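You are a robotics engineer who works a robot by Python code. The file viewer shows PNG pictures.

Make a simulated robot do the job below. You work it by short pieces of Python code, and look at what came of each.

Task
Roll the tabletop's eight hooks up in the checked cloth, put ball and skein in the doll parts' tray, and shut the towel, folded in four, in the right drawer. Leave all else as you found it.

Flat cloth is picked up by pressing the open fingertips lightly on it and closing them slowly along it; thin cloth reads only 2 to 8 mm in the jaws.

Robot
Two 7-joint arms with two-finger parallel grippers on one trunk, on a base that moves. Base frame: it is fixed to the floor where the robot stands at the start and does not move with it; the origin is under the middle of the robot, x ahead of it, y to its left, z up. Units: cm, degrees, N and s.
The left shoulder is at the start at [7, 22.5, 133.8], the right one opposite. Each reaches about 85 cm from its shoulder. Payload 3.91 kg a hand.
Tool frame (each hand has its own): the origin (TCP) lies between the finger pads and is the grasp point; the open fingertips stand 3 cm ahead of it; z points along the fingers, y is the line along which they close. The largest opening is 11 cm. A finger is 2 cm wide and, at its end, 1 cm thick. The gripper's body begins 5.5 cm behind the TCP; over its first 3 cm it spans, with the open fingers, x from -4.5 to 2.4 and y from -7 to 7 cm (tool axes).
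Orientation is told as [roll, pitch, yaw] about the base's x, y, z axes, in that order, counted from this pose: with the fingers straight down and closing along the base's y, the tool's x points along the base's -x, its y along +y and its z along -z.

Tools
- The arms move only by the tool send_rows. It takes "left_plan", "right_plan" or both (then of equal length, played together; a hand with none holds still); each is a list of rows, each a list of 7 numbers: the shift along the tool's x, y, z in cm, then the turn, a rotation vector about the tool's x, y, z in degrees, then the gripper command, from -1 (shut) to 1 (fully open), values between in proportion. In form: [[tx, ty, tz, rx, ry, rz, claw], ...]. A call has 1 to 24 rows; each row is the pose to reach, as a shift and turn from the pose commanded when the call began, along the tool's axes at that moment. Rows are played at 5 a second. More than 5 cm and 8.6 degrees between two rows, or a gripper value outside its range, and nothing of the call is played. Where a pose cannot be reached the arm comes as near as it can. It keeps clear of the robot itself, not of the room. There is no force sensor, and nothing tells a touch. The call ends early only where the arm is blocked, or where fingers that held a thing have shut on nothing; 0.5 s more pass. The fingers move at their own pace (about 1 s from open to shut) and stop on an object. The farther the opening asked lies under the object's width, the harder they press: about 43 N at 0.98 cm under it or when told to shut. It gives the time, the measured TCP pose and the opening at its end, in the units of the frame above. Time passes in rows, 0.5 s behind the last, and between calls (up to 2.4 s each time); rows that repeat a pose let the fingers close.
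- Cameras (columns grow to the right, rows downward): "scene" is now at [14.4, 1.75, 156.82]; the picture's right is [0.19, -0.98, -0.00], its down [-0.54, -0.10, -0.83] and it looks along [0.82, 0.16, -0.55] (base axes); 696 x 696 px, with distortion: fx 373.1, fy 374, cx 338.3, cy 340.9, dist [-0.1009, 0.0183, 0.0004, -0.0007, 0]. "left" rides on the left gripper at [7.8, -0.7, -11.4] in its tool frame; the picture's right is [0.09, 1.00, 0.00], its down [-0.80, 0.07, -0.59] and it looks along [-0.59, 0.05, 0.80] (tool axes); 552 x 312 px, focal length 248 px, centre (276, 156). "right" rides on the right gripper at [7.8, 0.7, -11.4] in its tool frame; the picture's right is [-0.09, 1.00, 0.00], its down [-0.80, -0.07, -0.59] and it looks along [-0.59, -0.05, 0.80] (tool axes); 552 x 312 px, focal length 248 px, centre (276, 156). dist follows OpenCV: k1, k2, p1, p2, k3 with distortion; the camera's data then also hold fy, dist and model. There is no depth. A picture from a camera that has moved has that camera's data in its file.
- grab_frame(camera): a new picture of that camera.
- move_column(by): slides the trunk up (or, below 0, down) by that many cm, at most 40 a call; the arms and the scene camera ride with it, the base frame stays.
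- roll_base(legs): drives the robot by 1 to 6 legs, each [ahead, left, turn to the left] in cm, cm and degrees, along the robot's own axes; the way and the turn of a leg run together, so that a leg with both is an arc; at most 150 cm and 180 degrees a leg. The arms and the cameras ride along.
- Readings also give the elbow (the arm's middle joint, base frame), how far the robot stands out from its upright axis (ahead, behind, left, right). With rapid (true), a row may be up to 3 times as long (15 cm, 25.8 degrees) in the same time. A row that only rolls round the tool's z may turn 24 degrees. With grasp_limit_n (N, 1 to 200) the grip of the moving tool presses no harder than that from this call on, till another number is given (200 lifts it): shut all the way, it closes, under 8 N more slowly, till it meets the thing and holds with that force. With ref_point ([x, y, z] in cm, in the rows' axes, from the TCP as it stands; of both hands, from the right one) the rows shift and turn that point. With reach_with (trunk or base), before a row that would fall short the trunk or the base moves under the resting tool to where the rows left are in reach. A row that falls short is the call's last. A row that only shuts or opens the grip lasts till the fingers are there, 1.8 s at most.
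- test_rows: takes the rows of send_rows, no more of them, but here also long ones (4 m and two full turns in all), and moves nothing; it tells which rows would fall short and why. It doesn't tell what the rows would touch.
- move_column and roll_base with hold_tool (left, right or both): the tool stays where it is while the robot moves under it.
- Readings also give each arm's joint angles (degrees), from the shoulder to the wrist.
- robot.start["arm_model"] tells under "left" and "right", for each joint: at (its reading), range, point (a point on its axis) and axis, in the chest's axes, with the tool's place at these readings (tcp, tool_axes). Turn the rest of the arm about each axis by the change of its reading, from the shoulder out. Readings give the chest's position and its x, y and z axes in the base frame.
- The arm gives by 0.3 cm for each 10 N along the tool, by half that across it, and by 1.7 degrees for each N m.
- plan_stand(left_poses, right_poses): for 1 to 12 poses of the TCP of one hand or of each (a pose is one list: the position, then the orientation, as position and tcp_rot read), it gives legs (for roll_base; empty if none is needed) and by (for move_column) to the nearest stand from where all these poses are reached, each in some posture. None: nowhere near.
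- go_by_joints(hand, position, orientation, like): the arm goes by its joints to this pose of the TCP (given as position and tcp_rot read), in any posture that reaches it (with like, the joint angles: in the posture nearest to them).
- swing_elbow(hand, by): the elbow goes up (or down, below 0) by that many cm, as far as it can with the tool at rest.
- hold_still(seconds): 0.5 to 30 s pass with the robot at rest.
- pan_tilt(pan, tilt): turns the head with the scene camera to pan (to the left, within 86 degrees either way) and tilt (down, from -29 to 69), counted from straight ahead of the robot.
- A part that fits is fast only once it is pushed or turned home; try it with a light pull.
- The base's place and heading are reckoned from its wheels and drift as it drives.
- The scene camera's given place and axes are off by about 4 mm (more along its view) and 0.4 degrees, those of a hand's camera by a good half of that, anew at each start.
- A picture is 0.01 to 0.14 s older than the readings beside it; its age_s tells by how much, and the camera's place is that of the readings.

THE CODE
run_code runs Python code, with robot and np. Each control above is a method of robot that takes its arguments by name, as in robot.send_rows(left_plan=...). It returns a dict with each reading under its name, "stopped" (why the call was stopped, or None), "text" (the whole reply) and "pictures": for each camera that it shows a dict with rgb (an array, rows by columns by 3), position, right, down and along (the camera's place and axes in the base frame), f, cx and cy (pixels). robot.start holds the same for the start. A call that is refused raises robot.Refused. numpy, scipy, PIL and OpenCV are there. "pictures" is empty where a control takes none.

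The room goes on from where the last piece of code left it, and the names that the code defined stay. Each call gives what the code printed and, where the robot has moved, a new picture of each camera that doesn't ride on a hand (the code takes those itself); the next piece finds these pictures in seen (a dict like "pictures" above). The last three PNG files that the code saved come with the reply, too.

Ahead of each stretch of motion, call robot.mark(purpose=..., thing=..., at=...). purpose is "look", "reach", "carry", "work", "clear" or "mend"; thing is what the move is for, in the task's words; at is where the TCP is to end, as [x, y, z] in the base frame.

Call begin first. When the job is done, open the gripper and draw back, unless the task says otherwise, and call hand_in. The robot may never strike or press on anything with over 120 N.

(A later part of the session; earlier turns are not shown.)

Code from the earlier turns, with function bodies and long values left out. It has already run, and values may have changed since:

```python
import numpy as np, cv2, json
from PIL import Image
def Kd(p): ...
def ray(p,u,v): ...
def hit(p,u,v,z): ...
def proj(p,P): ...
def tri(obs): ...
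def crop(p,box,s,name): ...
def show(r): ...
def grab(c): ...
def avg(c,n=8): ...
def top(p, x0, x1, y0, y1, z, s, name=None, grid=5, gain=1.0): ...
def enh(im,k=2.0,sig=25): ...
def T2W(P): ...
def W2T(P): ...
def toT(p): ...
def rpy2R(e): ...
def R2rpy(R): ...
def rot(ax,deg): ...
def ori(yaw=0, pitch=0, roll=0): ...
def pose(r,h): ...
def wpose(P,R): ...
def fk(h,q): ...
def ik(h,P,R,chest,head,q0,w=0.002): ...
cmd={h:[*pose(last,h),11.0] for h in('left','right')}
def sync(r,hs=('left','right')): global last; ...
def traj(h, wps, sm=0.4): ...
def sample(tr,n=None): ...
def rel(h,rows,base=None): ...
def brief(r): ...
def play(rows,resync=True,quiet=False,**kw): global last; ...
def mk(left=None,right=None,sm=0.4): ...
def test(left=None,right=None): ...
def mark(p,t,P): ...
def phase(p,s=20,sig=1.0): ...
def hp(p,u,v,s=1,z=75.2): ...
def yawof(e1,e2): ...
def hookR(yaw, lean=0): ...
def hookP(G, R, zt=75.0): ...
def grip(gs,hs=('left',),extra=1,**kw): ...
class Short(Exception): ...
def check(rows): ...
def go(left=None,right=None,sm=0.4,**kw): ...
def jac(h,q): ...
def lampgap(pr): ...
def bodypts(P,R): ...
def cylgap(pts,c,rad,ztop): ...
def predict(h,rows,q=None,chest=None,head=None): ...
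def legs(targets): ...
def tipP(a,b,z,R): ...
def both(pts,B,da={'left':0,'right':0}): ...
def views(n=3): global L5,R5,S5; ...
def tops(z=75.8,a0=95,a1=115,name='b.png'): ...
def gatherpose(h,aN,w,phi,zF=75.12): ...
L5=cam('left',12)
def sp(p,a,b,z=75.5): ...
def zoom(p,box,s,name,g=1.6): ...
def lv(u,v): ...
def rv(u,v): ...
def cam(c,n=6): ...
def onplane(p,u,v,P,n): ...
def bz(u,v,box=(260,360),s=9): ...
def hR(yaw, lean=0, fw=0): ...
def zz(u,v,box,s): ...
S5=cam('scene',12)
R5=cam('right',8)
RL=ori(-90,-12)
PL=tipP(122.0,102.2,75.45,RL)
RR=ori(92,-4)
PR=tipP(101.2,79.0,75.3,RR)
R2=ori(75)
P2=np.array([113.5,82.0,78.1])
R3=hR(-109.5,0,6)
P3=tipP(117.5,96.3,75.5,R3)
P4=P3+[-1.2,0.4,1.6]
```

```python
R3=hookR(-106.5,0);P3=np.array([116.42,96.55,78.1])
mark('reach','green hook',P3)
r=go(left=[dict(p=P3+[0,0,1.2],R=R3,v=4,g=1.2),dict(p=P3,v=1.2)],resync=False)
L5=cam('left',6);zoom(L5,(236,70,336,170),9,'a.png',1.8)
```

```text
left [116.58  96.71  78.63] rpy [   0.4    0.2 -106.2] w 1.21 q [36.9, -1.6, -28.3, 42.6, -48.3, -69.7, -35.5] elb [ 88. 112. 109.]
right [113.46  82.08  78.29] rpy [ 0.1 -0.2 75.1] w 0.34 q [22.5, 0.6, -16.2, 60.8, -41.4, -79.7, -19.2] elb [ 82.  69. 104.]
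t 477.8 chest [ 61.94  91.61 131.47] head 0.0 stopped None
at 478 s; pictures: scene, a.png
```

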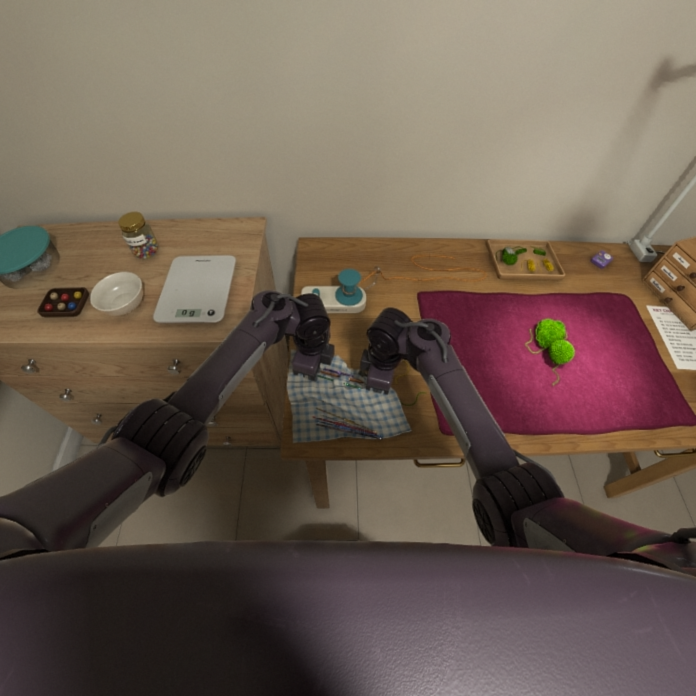

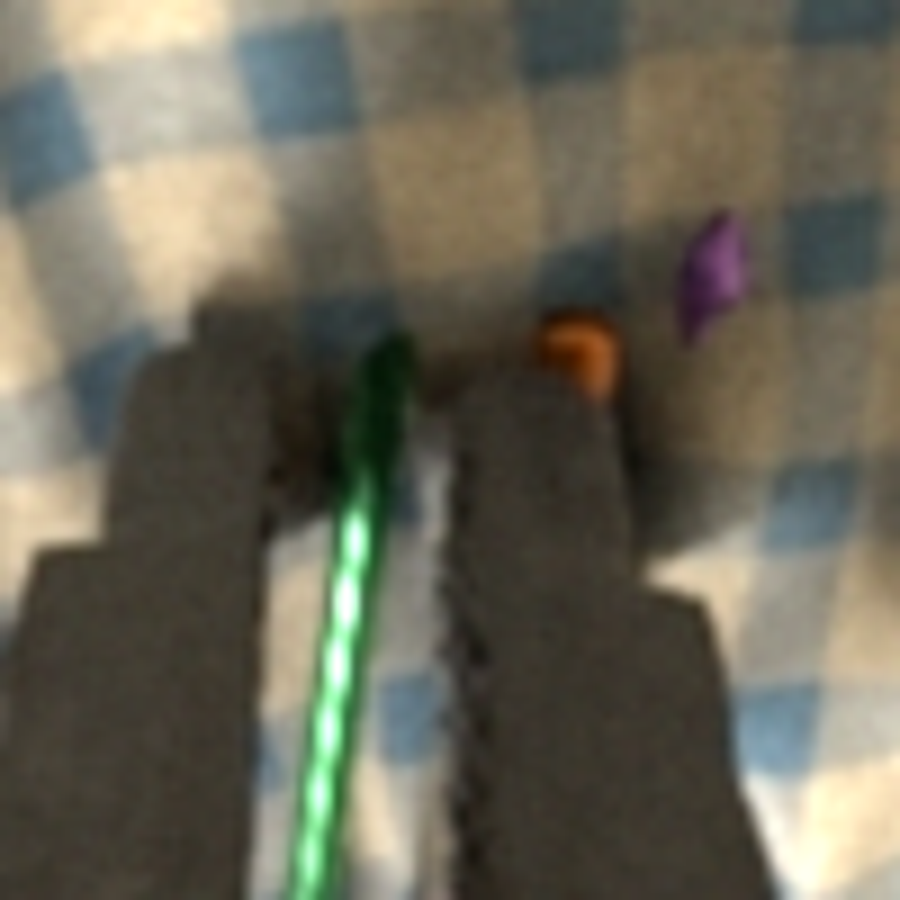

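```python
P3=np.array([116.2,96.6,78.15])
mark('mend','green hook',P3)
r=go(left=[dict(p=[116.42,96.55,79.0],v=2),dict(p=P3+[0,0,0.8],T=.4),dict(p=P3,v=1.2)],resync=False)
L5=cam('left',6);zoom(L5,(236,70,336,170),9,'a.png',1.8)
```

```text
left [116.2   96.88  78.14] rpy [  -0.2    0.3 -106.1] w 1.21 q [36.4, -1.4, -28.4, 42.9, -48.5, -69.8, -35.2] elb [ 88. 112. 108.]
right [113.52  82.09  78.29] rpy [ 0.3 -0.1 75.1] w 0.34 q [22.4, 0.5, -16.0, 61.0, -41.6, -79.9, -19.2] elb [ 82.  69. 104.]
t 480.8 chest [ 62.11  91.6  131.44] head 0.0 stopped None
at 481 s; pictures: scene, a.png
```

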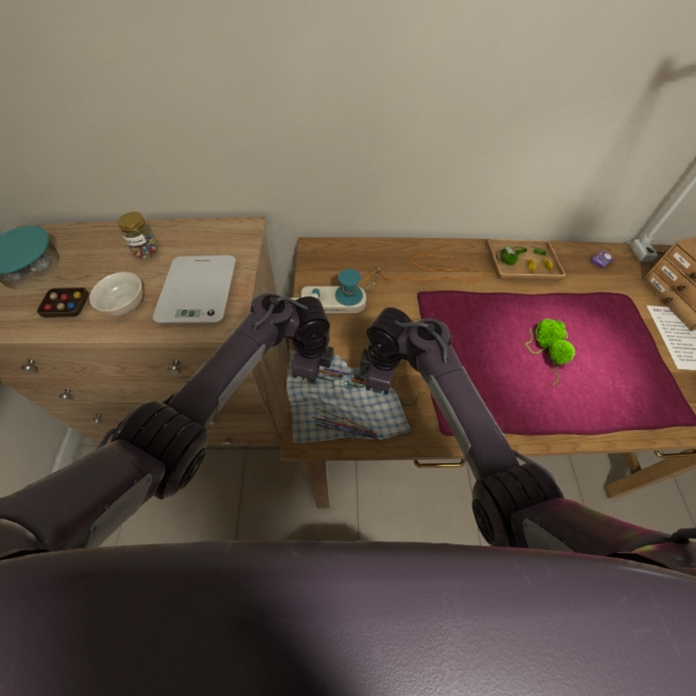

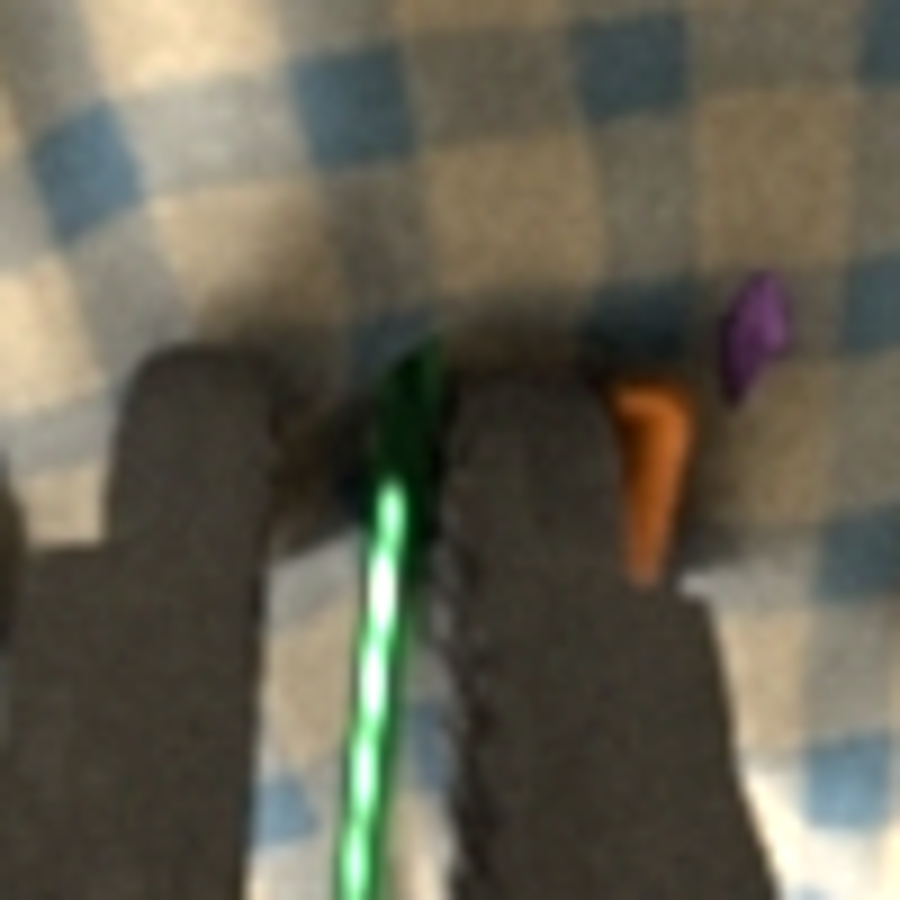

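```python
r=grip([0.6,0],extra=3,grasp_limit_n=50)
if 0.15<r['left_width']<0.8:
    P=P3+[0.5,3.0,1.6];mark('mend','green hook',P)
    r=go(left=[dict(p=P3+[-0.1,0.1,1.3],R=hookR(-106,-5),v=2.5),dict(p=P,R=hookR(-103,-6),v=3)],resync=False)
views();zoom(cam('scene',12),(265,345,415,452),9,'b.png',1.5)
```

```text
left [115.8   96.86  78.14] rpy [  -0.7    0.3 -105.8] w 0.5 q [36.4, -1.7, -28.0, 42.3, -48.7, -70.3, -35.0] elb [ 88. 112. 108.]
right [113.37  82.07  78.3 ] rpy [ 0.3 -0.1 75.2] w 0.34 q [22.5, 0.5, -16.0, 60.6, -41.6, -79.8, -19.3] elb [ 82.  69. 104.]
t 482.4 chest [ 61.83  91.6  131.45] head 0.0 stopped None
left [116.57  99.28  79.72] rpy [  -0.2    5.3 -103.5] w 0.19 q [35.2, 0.5, -28.1, 48.2, -50.2, -75.8, -31.1] elb [ 87. 113. 108.]
right [113.63  82.5   78.35] rpy [ 0.2 -1.  75.3] w 0.34 q [22.3, 0.2, -15.8, 61.1, -41.8, -79.3, -19.3] elb [ 82.  70. 104.]
t 485.1 chest [ 62.14  91.59 131.45] head 0.0 stopped None
at 485 s; pictures: scene, a.png, c.png, b.png
```

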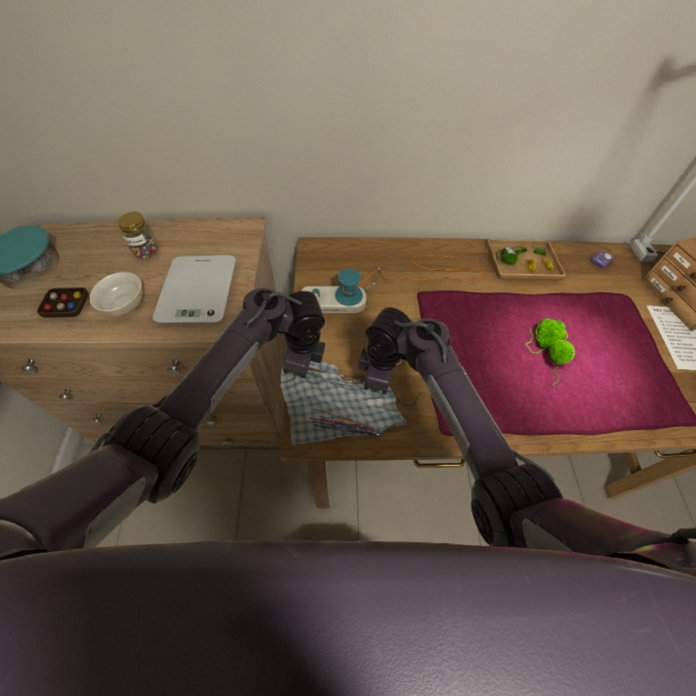

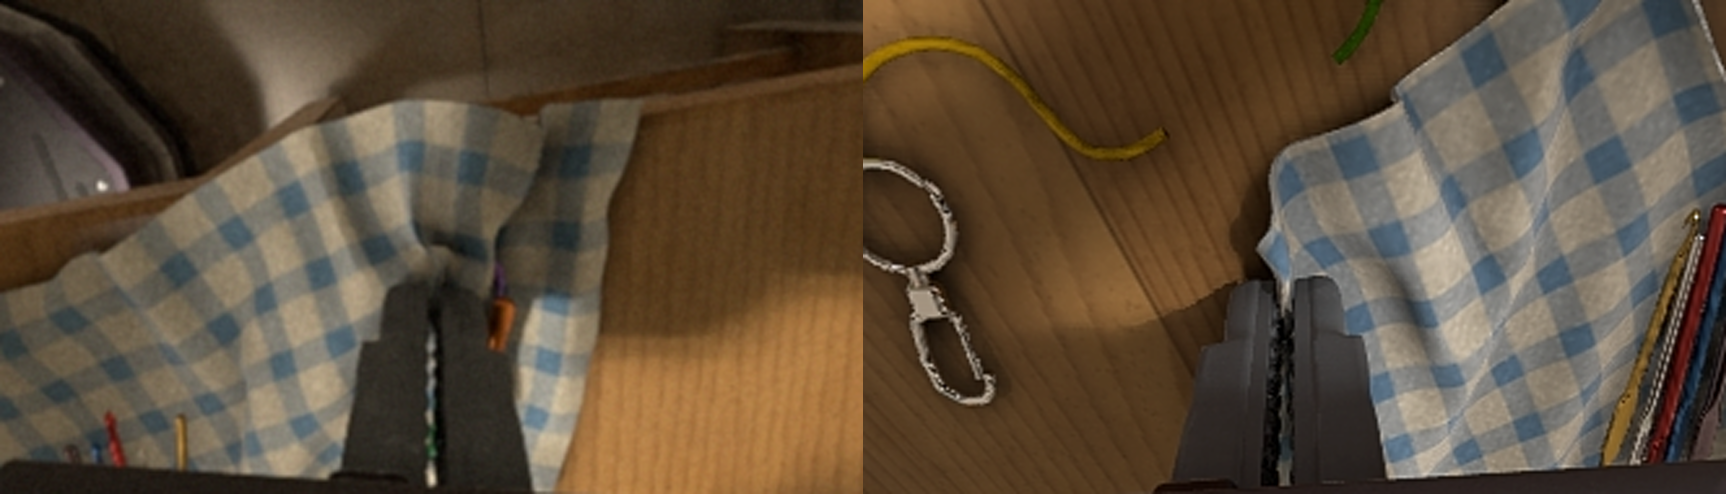

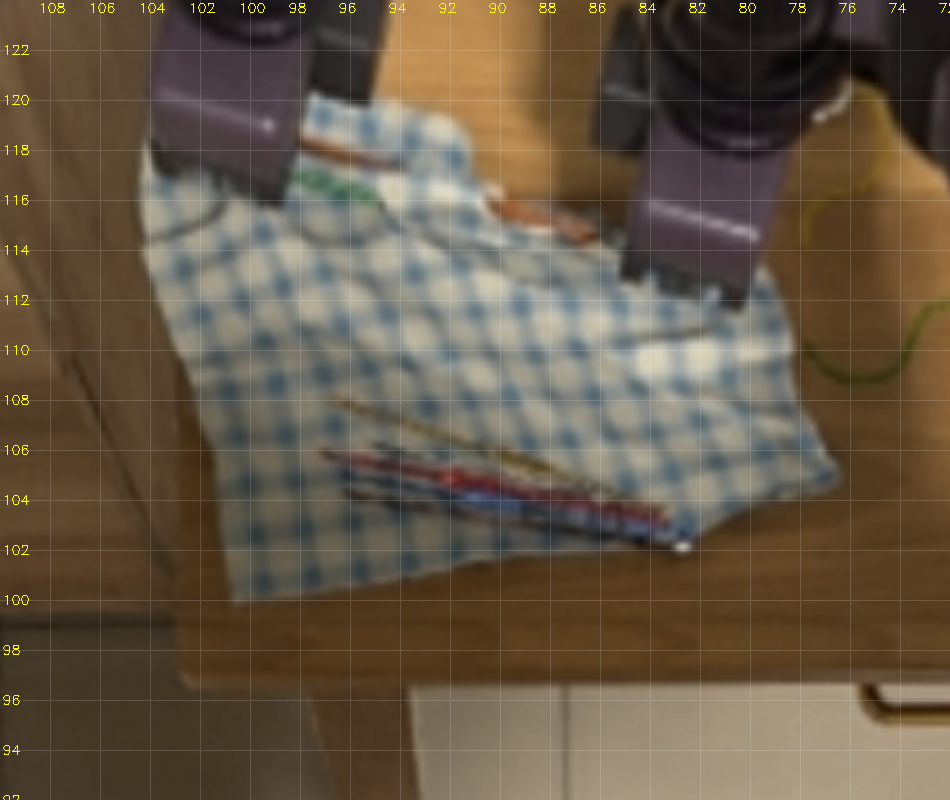

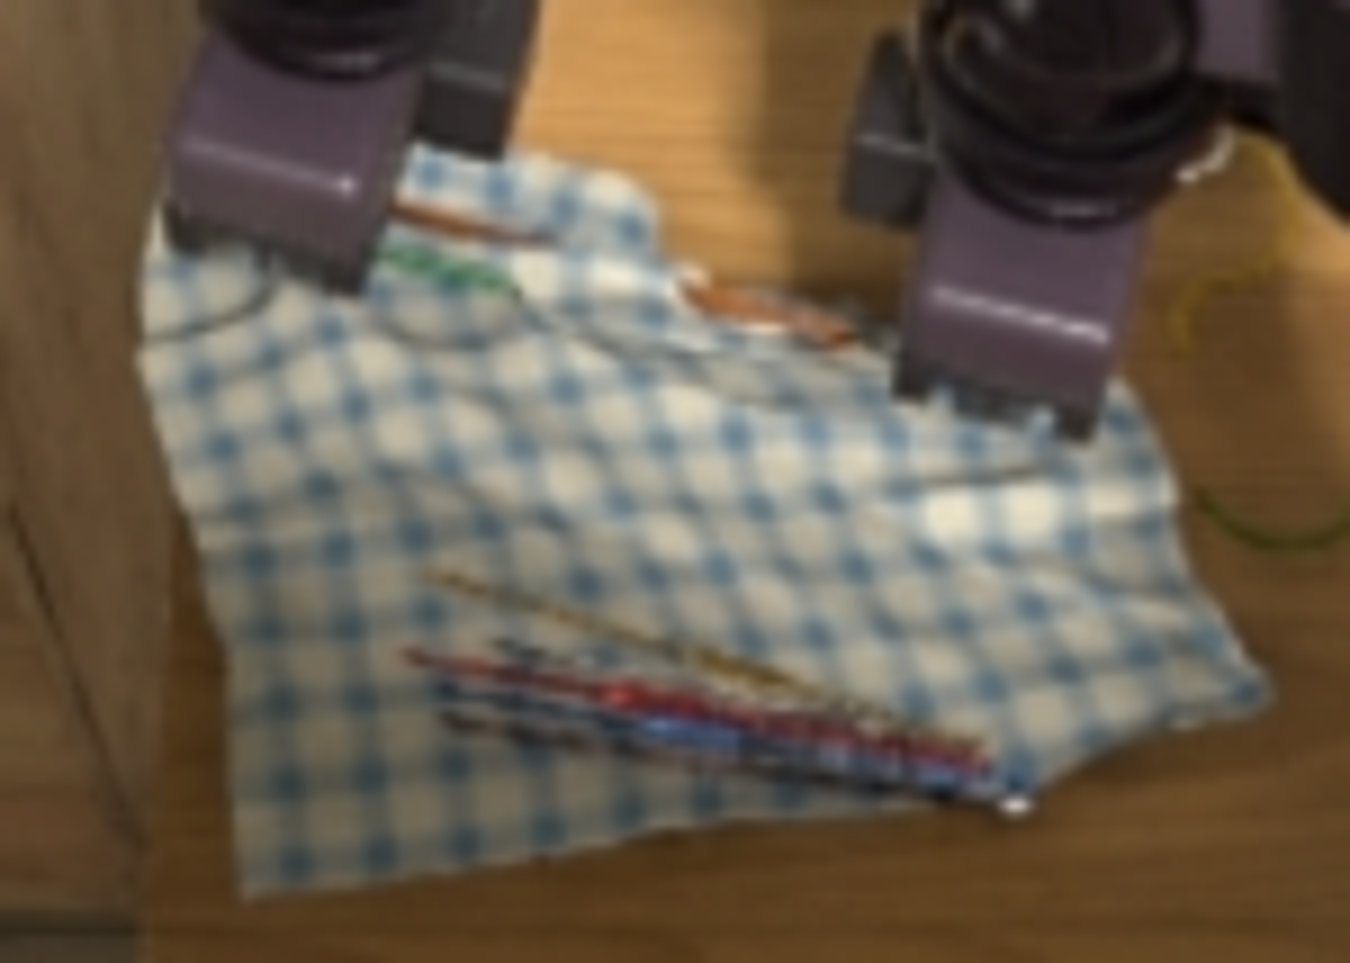

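```python
mark('mend','checked cloth',[117,97.5,78.6])
r=go(left=[dict(p=[117.0,97.3,78.7],R=hookR(-104,0),v=3)],resync=False,quiet=True)
r=grip([1.0,1.8],hs=('left','right'),extra=2,quiet=True)
mark('mend','checked cloth',[119.5,101.5,82.5])
r=go(left=[dict(p=[117.0,97.6,81.8],v=7),dict(p=[119.5,101,82.5],R=ori(-100,-8),v=8,g=3)],right=[dict(p=cmd['right'][0]+[0,0,3.6],v=7),dict(p=[116,82.5,82.5],R=ori(78,-5),v=6,g=3)],resync=False)
views();Image.fromarray(np.hstack([top(L5,106,126,88,108,75.8,40,grid=1,gain=1.3),top(R5,106,126,74,94,75.8,40,grid=1,gain=1.3)])).save('b.png')
```

```text
left [119.55 101.24  82.48] rpy [  7.4   1.5 -99.9] w 3.04 q [33.9, 4.7, -24.9, 55.7, -51.5, -71.4, -29.3] elb [ 87. 116. 108.]
right [116.06  82.55  82.52] rpy [-4.8 -1.2 78.2] w 3.04 q [23.5, 0.6, -15.7, 66.7, -44.0, -82.0, -19.5] elb [ 82.  69. 105.]
t 491.0 chest [ 62.2   91.6  131.45] head 0.0 stopped None
at 491 s; pictures: scene, a.png, c.png, b.png
```

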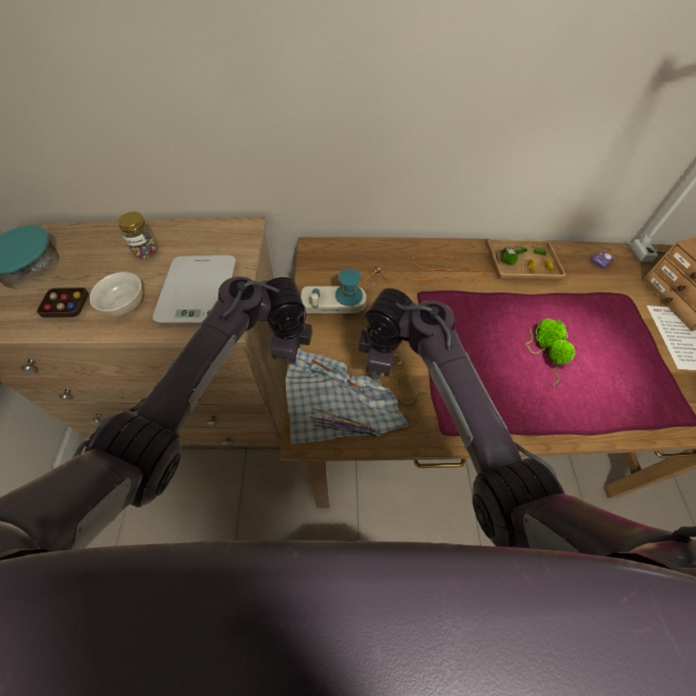

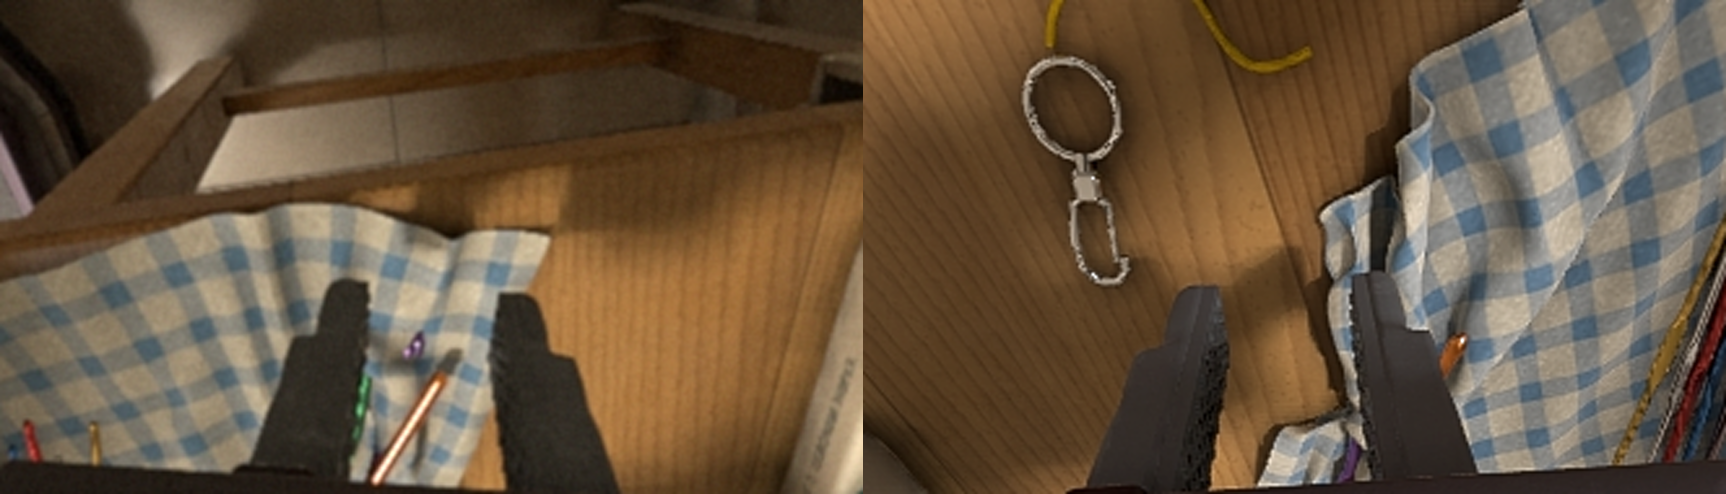

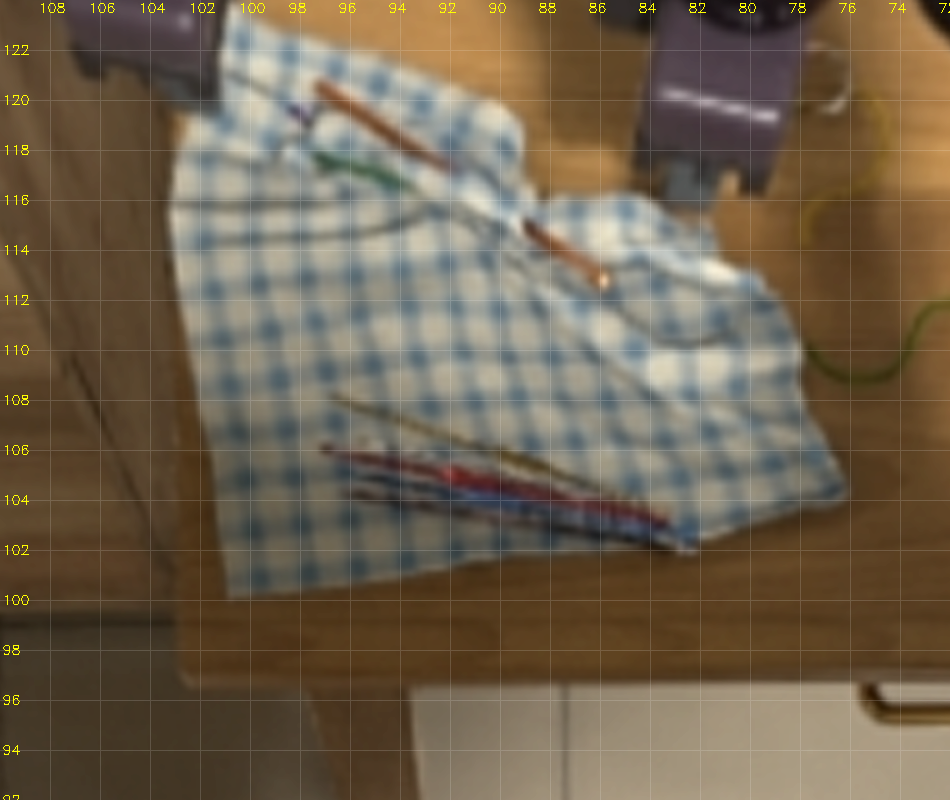

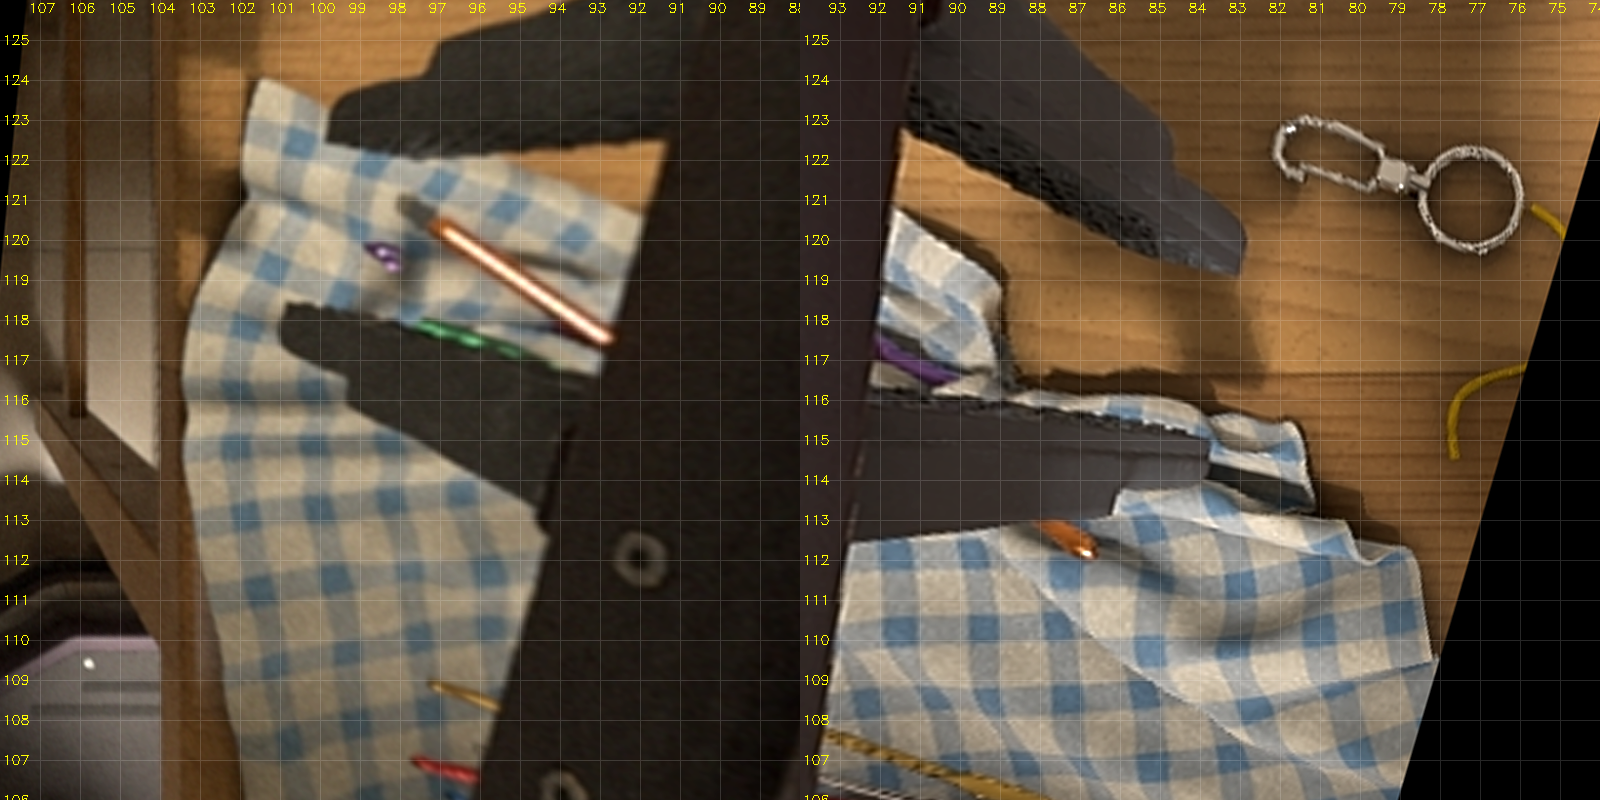

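```python
RR=ori(78);PR=np.array([114.6,82.5,78.1])
RL=hookR(-124,0);PL=np.array([119.35,95.85,79.1])
mark('reach','orange hook',PL)
r=go(left=[dict(p=PL+[0,0.3,2.4],R=RL,v=8,g=1.6),dict(p=PL+[0,0,1.8],T=.4)],right=[dict(p=PR+[0,0,2.5],R=RR,v=6,g=2.8),dict(p=PR,v=4)],resync=False,quiet=True)
r=grip([2.0,1.2,0.5,0],hs=('right',),extra=3,grasp_limit_n=30)
views();Image.fromarray(np.hstack([top(S5,108,126,86,104,76.5,42,grid=1,gain=1.4),top(L5,108,126,86,104,76.5,42,grid=1,gain=1.3)])).save('b.png')
```

```text
left [119.32  96.14  80.88] rpy [  -0.4    0.  -123.7] w 1.55 q [46.3, -4.0, -30.3, 31.6, -52.6, -66.2, -49.2] elb [ 91. 111. 112.]
right [114.65  82.55  78.26] rpy [ 0.1  0.  78.3] w 0.37 q [25.4, 0.3, -17.6, 57.0, -41.6, -78.4, -21.4] elb [ 83.  70. 105.]
t 497.8 chest [ 62.13  91.59 131.45] head 0.0 stopped None
at 498 s; pictures: scene, a.png, c.png, b.png
```

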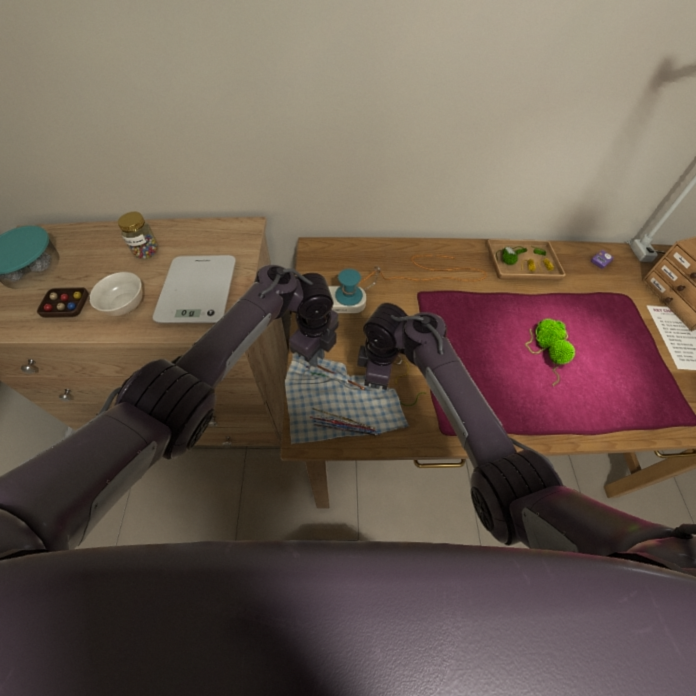

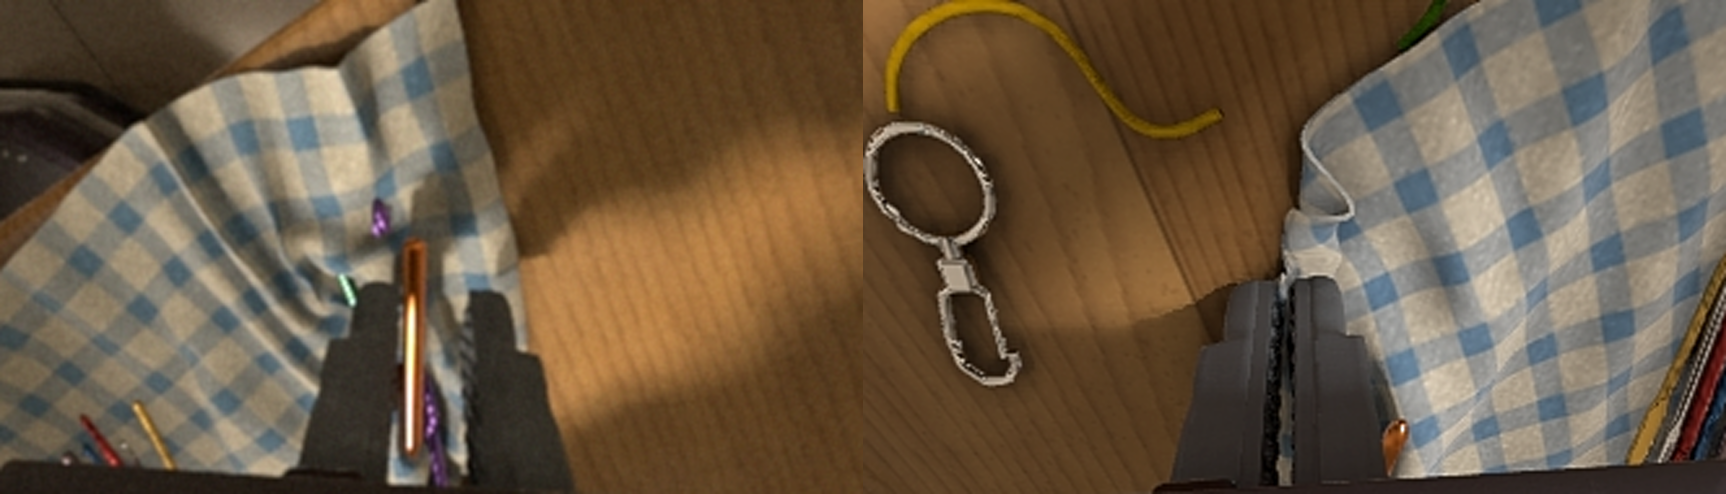

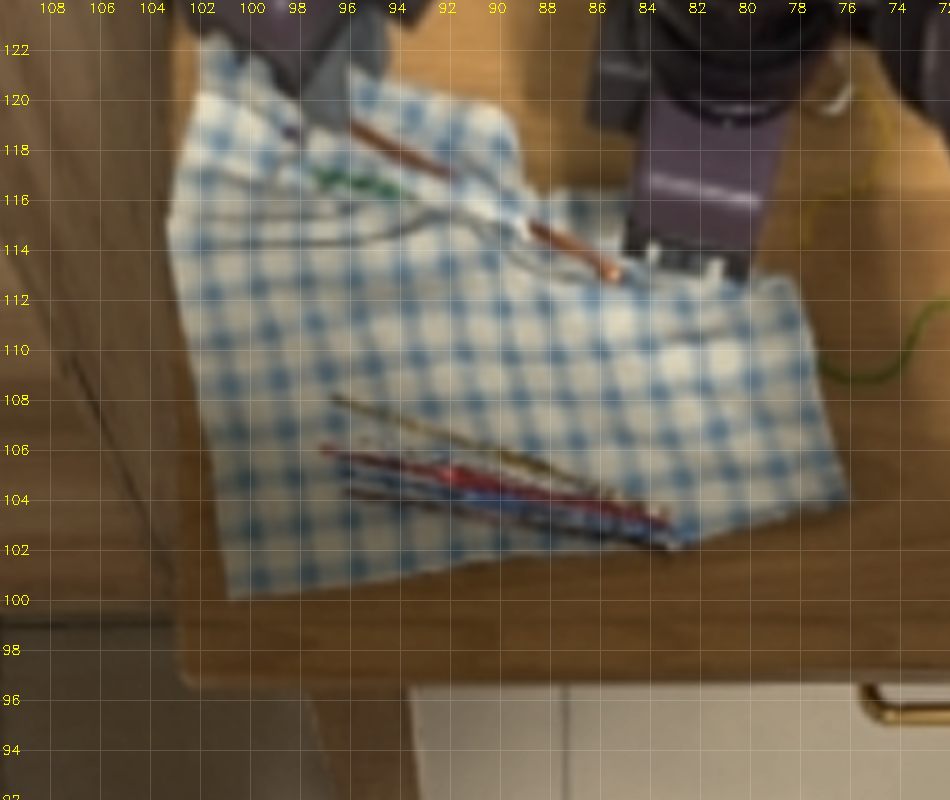

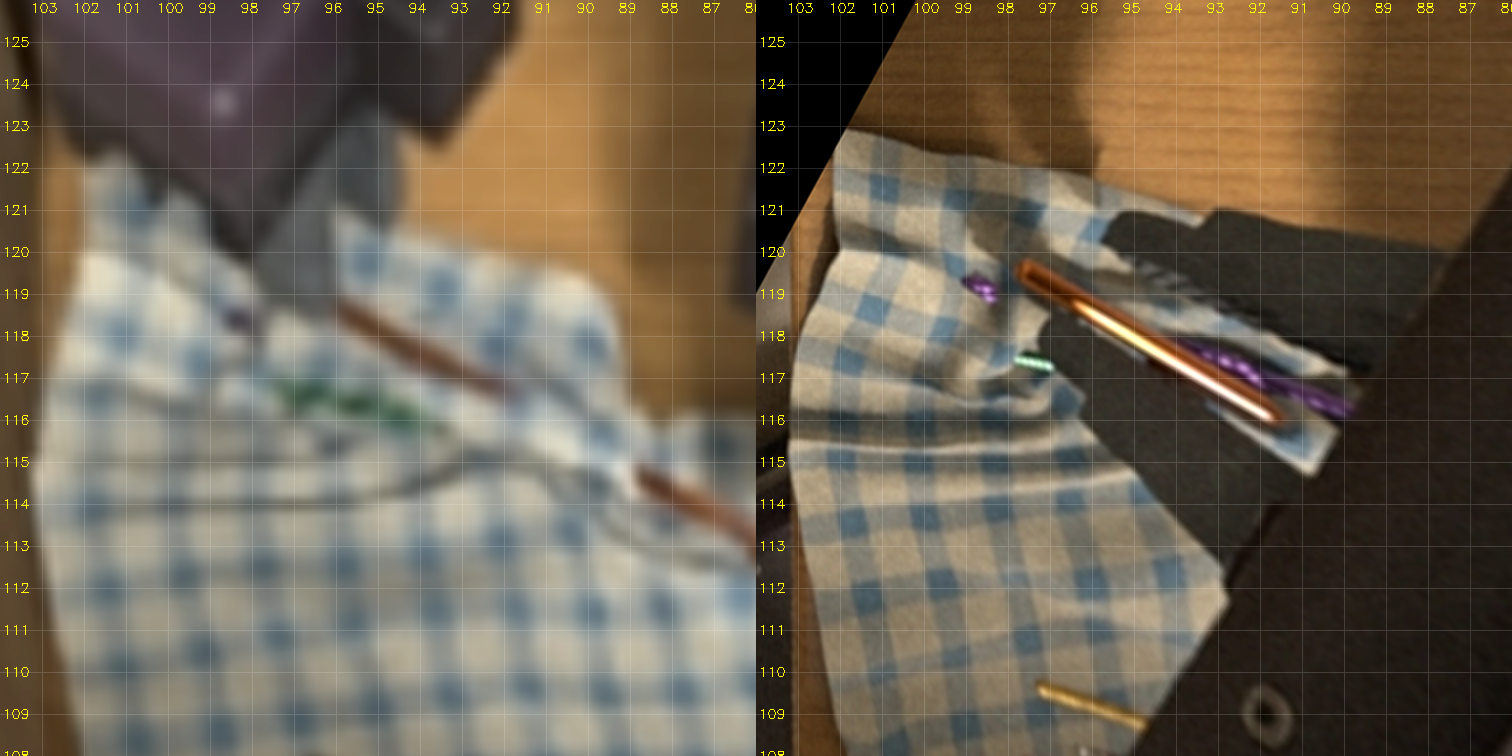

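```python
RL=hookR(-121,0);PL=np.array([118.75,95.9,79.0])
mark('reach','orange hook',PL)
r=go(left=[dict(p=PL+[0,0,1.4],R=RL,v=4,g=1.4),dict(p=PL,v=3)],resync=False,quiet=True)
r=grip([0.9,0],extra=3,grasp_limit_n=50)
if 0.3<r['left_width']<0.8:
    P=np.array([118.6,103,80.2]);mark('mend','orange hook',P)
    r=go(left=[dict(p=[118.2,97.5,79.8],R=hookR(-111),v=3),dict(p=P,R=hookR(-104),v=3)],resync=False)
views();zoom(cam('scene',12),(255,345,415,452),9,'b.png',1.5)
```

```text
left [118.7   96.15  78.96] rpy [  -0.2    0.2 -121. ] w 0.47 q [45.0, -4.0, -32.1, 30.6, -48.7, -64.0, -49.1] elb [ 91. 111. 112.]
right [114.65  82.55  78.26] rpy [ 0.1  0.  78.3] w 0.37 q [25.5, 0.3, -17.6, 57.0, -41.6, -78.4, -21.4] elb [ 83.  70. 105.]
t 501.7 chest [ 62.13  91.59 131.45] head 0.0 stopped None
left [118.56 103.24  80.21] rpy [  -0.5    0.2 -103.8] w 0.47 q [38.7, 3.3, -22.1, 42.8, -56.1, -70.8, -33.8] elb [ 89. 115. 109.]
right [114.67  82.6   78.26] rpy [ 0.1  0.  78.3] w 0.37 q [25.5, 0.3, -17.6, 57.0, -41.6, -78.3, -21.4] elb [ 83.  70. 105.]
t 505.7 chest [ 62.14  91.64 131.45] head 0.0 stopped None
at 509 s; pictures: scene, a.png, c.png, b.png
```

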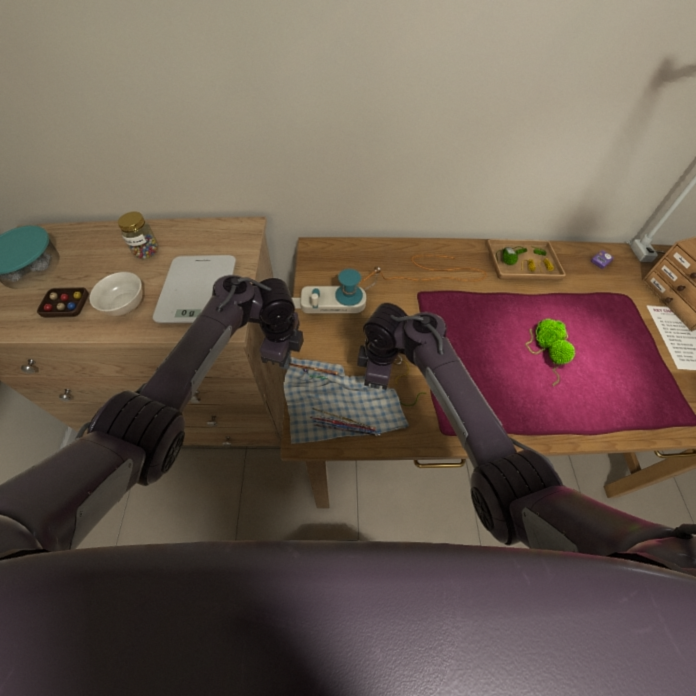

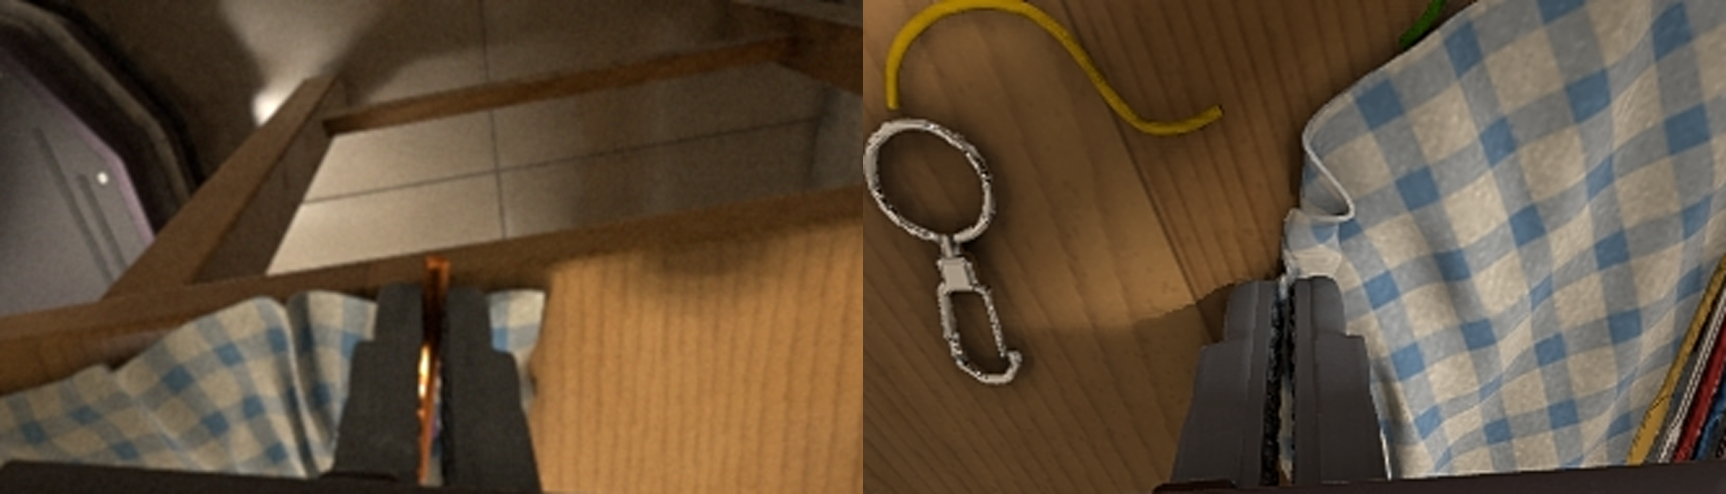

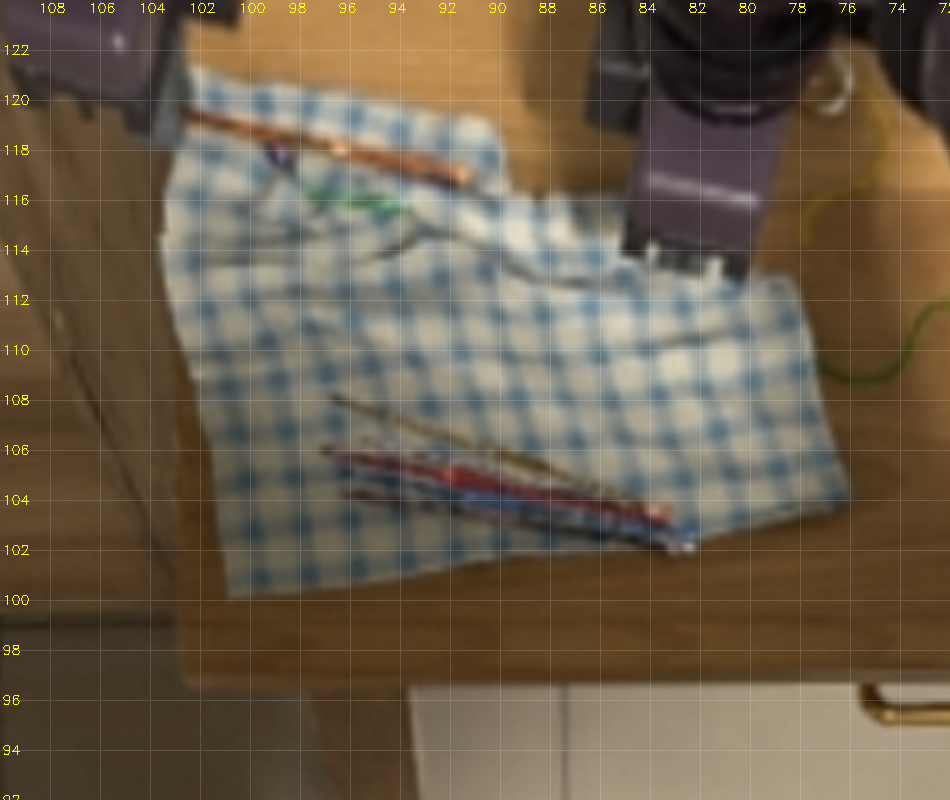

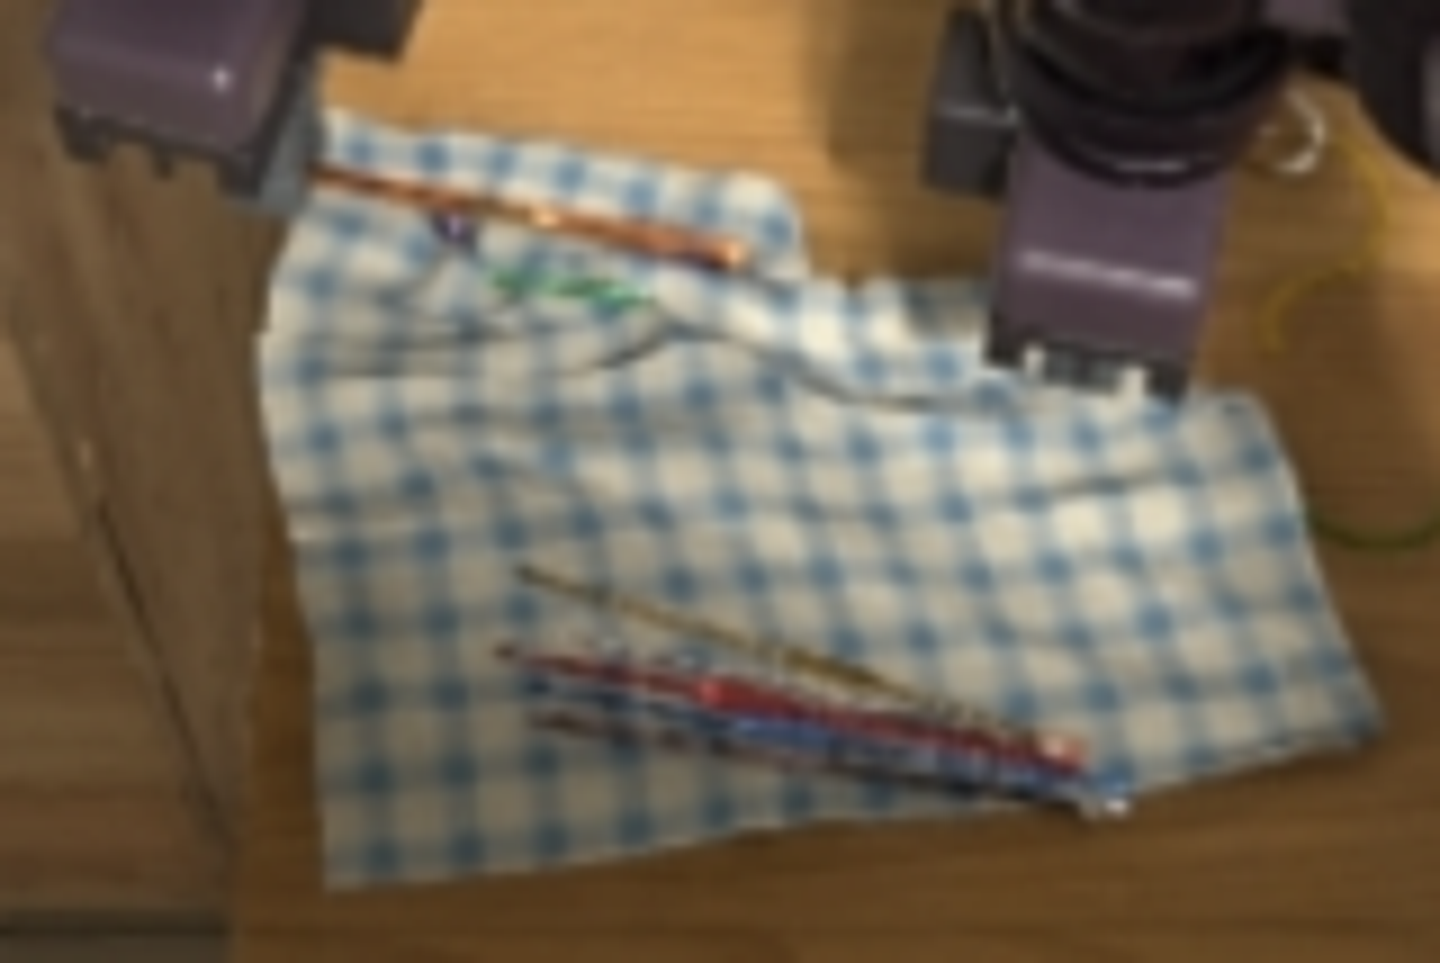

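```python
R1=hR(-92,0,3);P1=tipP(109.9,95.8,75.65,R1)
mark('carry','orange hook',P1)
r=go(left=[dict(p=cmd['left'][0]+[-1,0.5,2.3],v=8),dict(p=P1+[0.5,1.5,3.2],R=R1,v=12),dict(p=P1+[0,0,1.2],v=8),dict(p=P1,v=5)],resync=False,quiet=True)
mark('mend','checked cloth',[119.5,101,82.5])
r=grip([1.1,1.4],extra=1,quiet=True)
r=go(left=[dict(p=P1+[0.3,0.3,3.2],v=10),dict(p=[118.5,100,82.2],R=ori(-98,-5),v=12,g=3.0)],resync=False)
views();Image.fromarray(np.hstack([top(S5,106,126,86,106,75.8,40,grid=1,gain=1.3),top(L5,106,126,86,106,75.8,40,grid=1,gain=1.3)])).save('b.png')
```

```text
left [118.45 100.31  82.13] rpy [  4.5   0.8 -97.8] w 2.94 q [35.3, 3.2, -24.8, 52.6, -56.0, -72.2, -22.9] elb [ 87. 115. 108.]
right [114.67  82.6   78.26] rpy [ 0.1  0.  78.3] w 0.37 q [25.5, 0.3, -17.6, 57.0, -41.6, -78.3, -21.4] elb [ 83.  70. 105.]
t 514.6 chest [ 62.14  91.64 131.45] head 0.0 stopped None
at 515 s; pictures: scene, a.png, c.png, b.png
```

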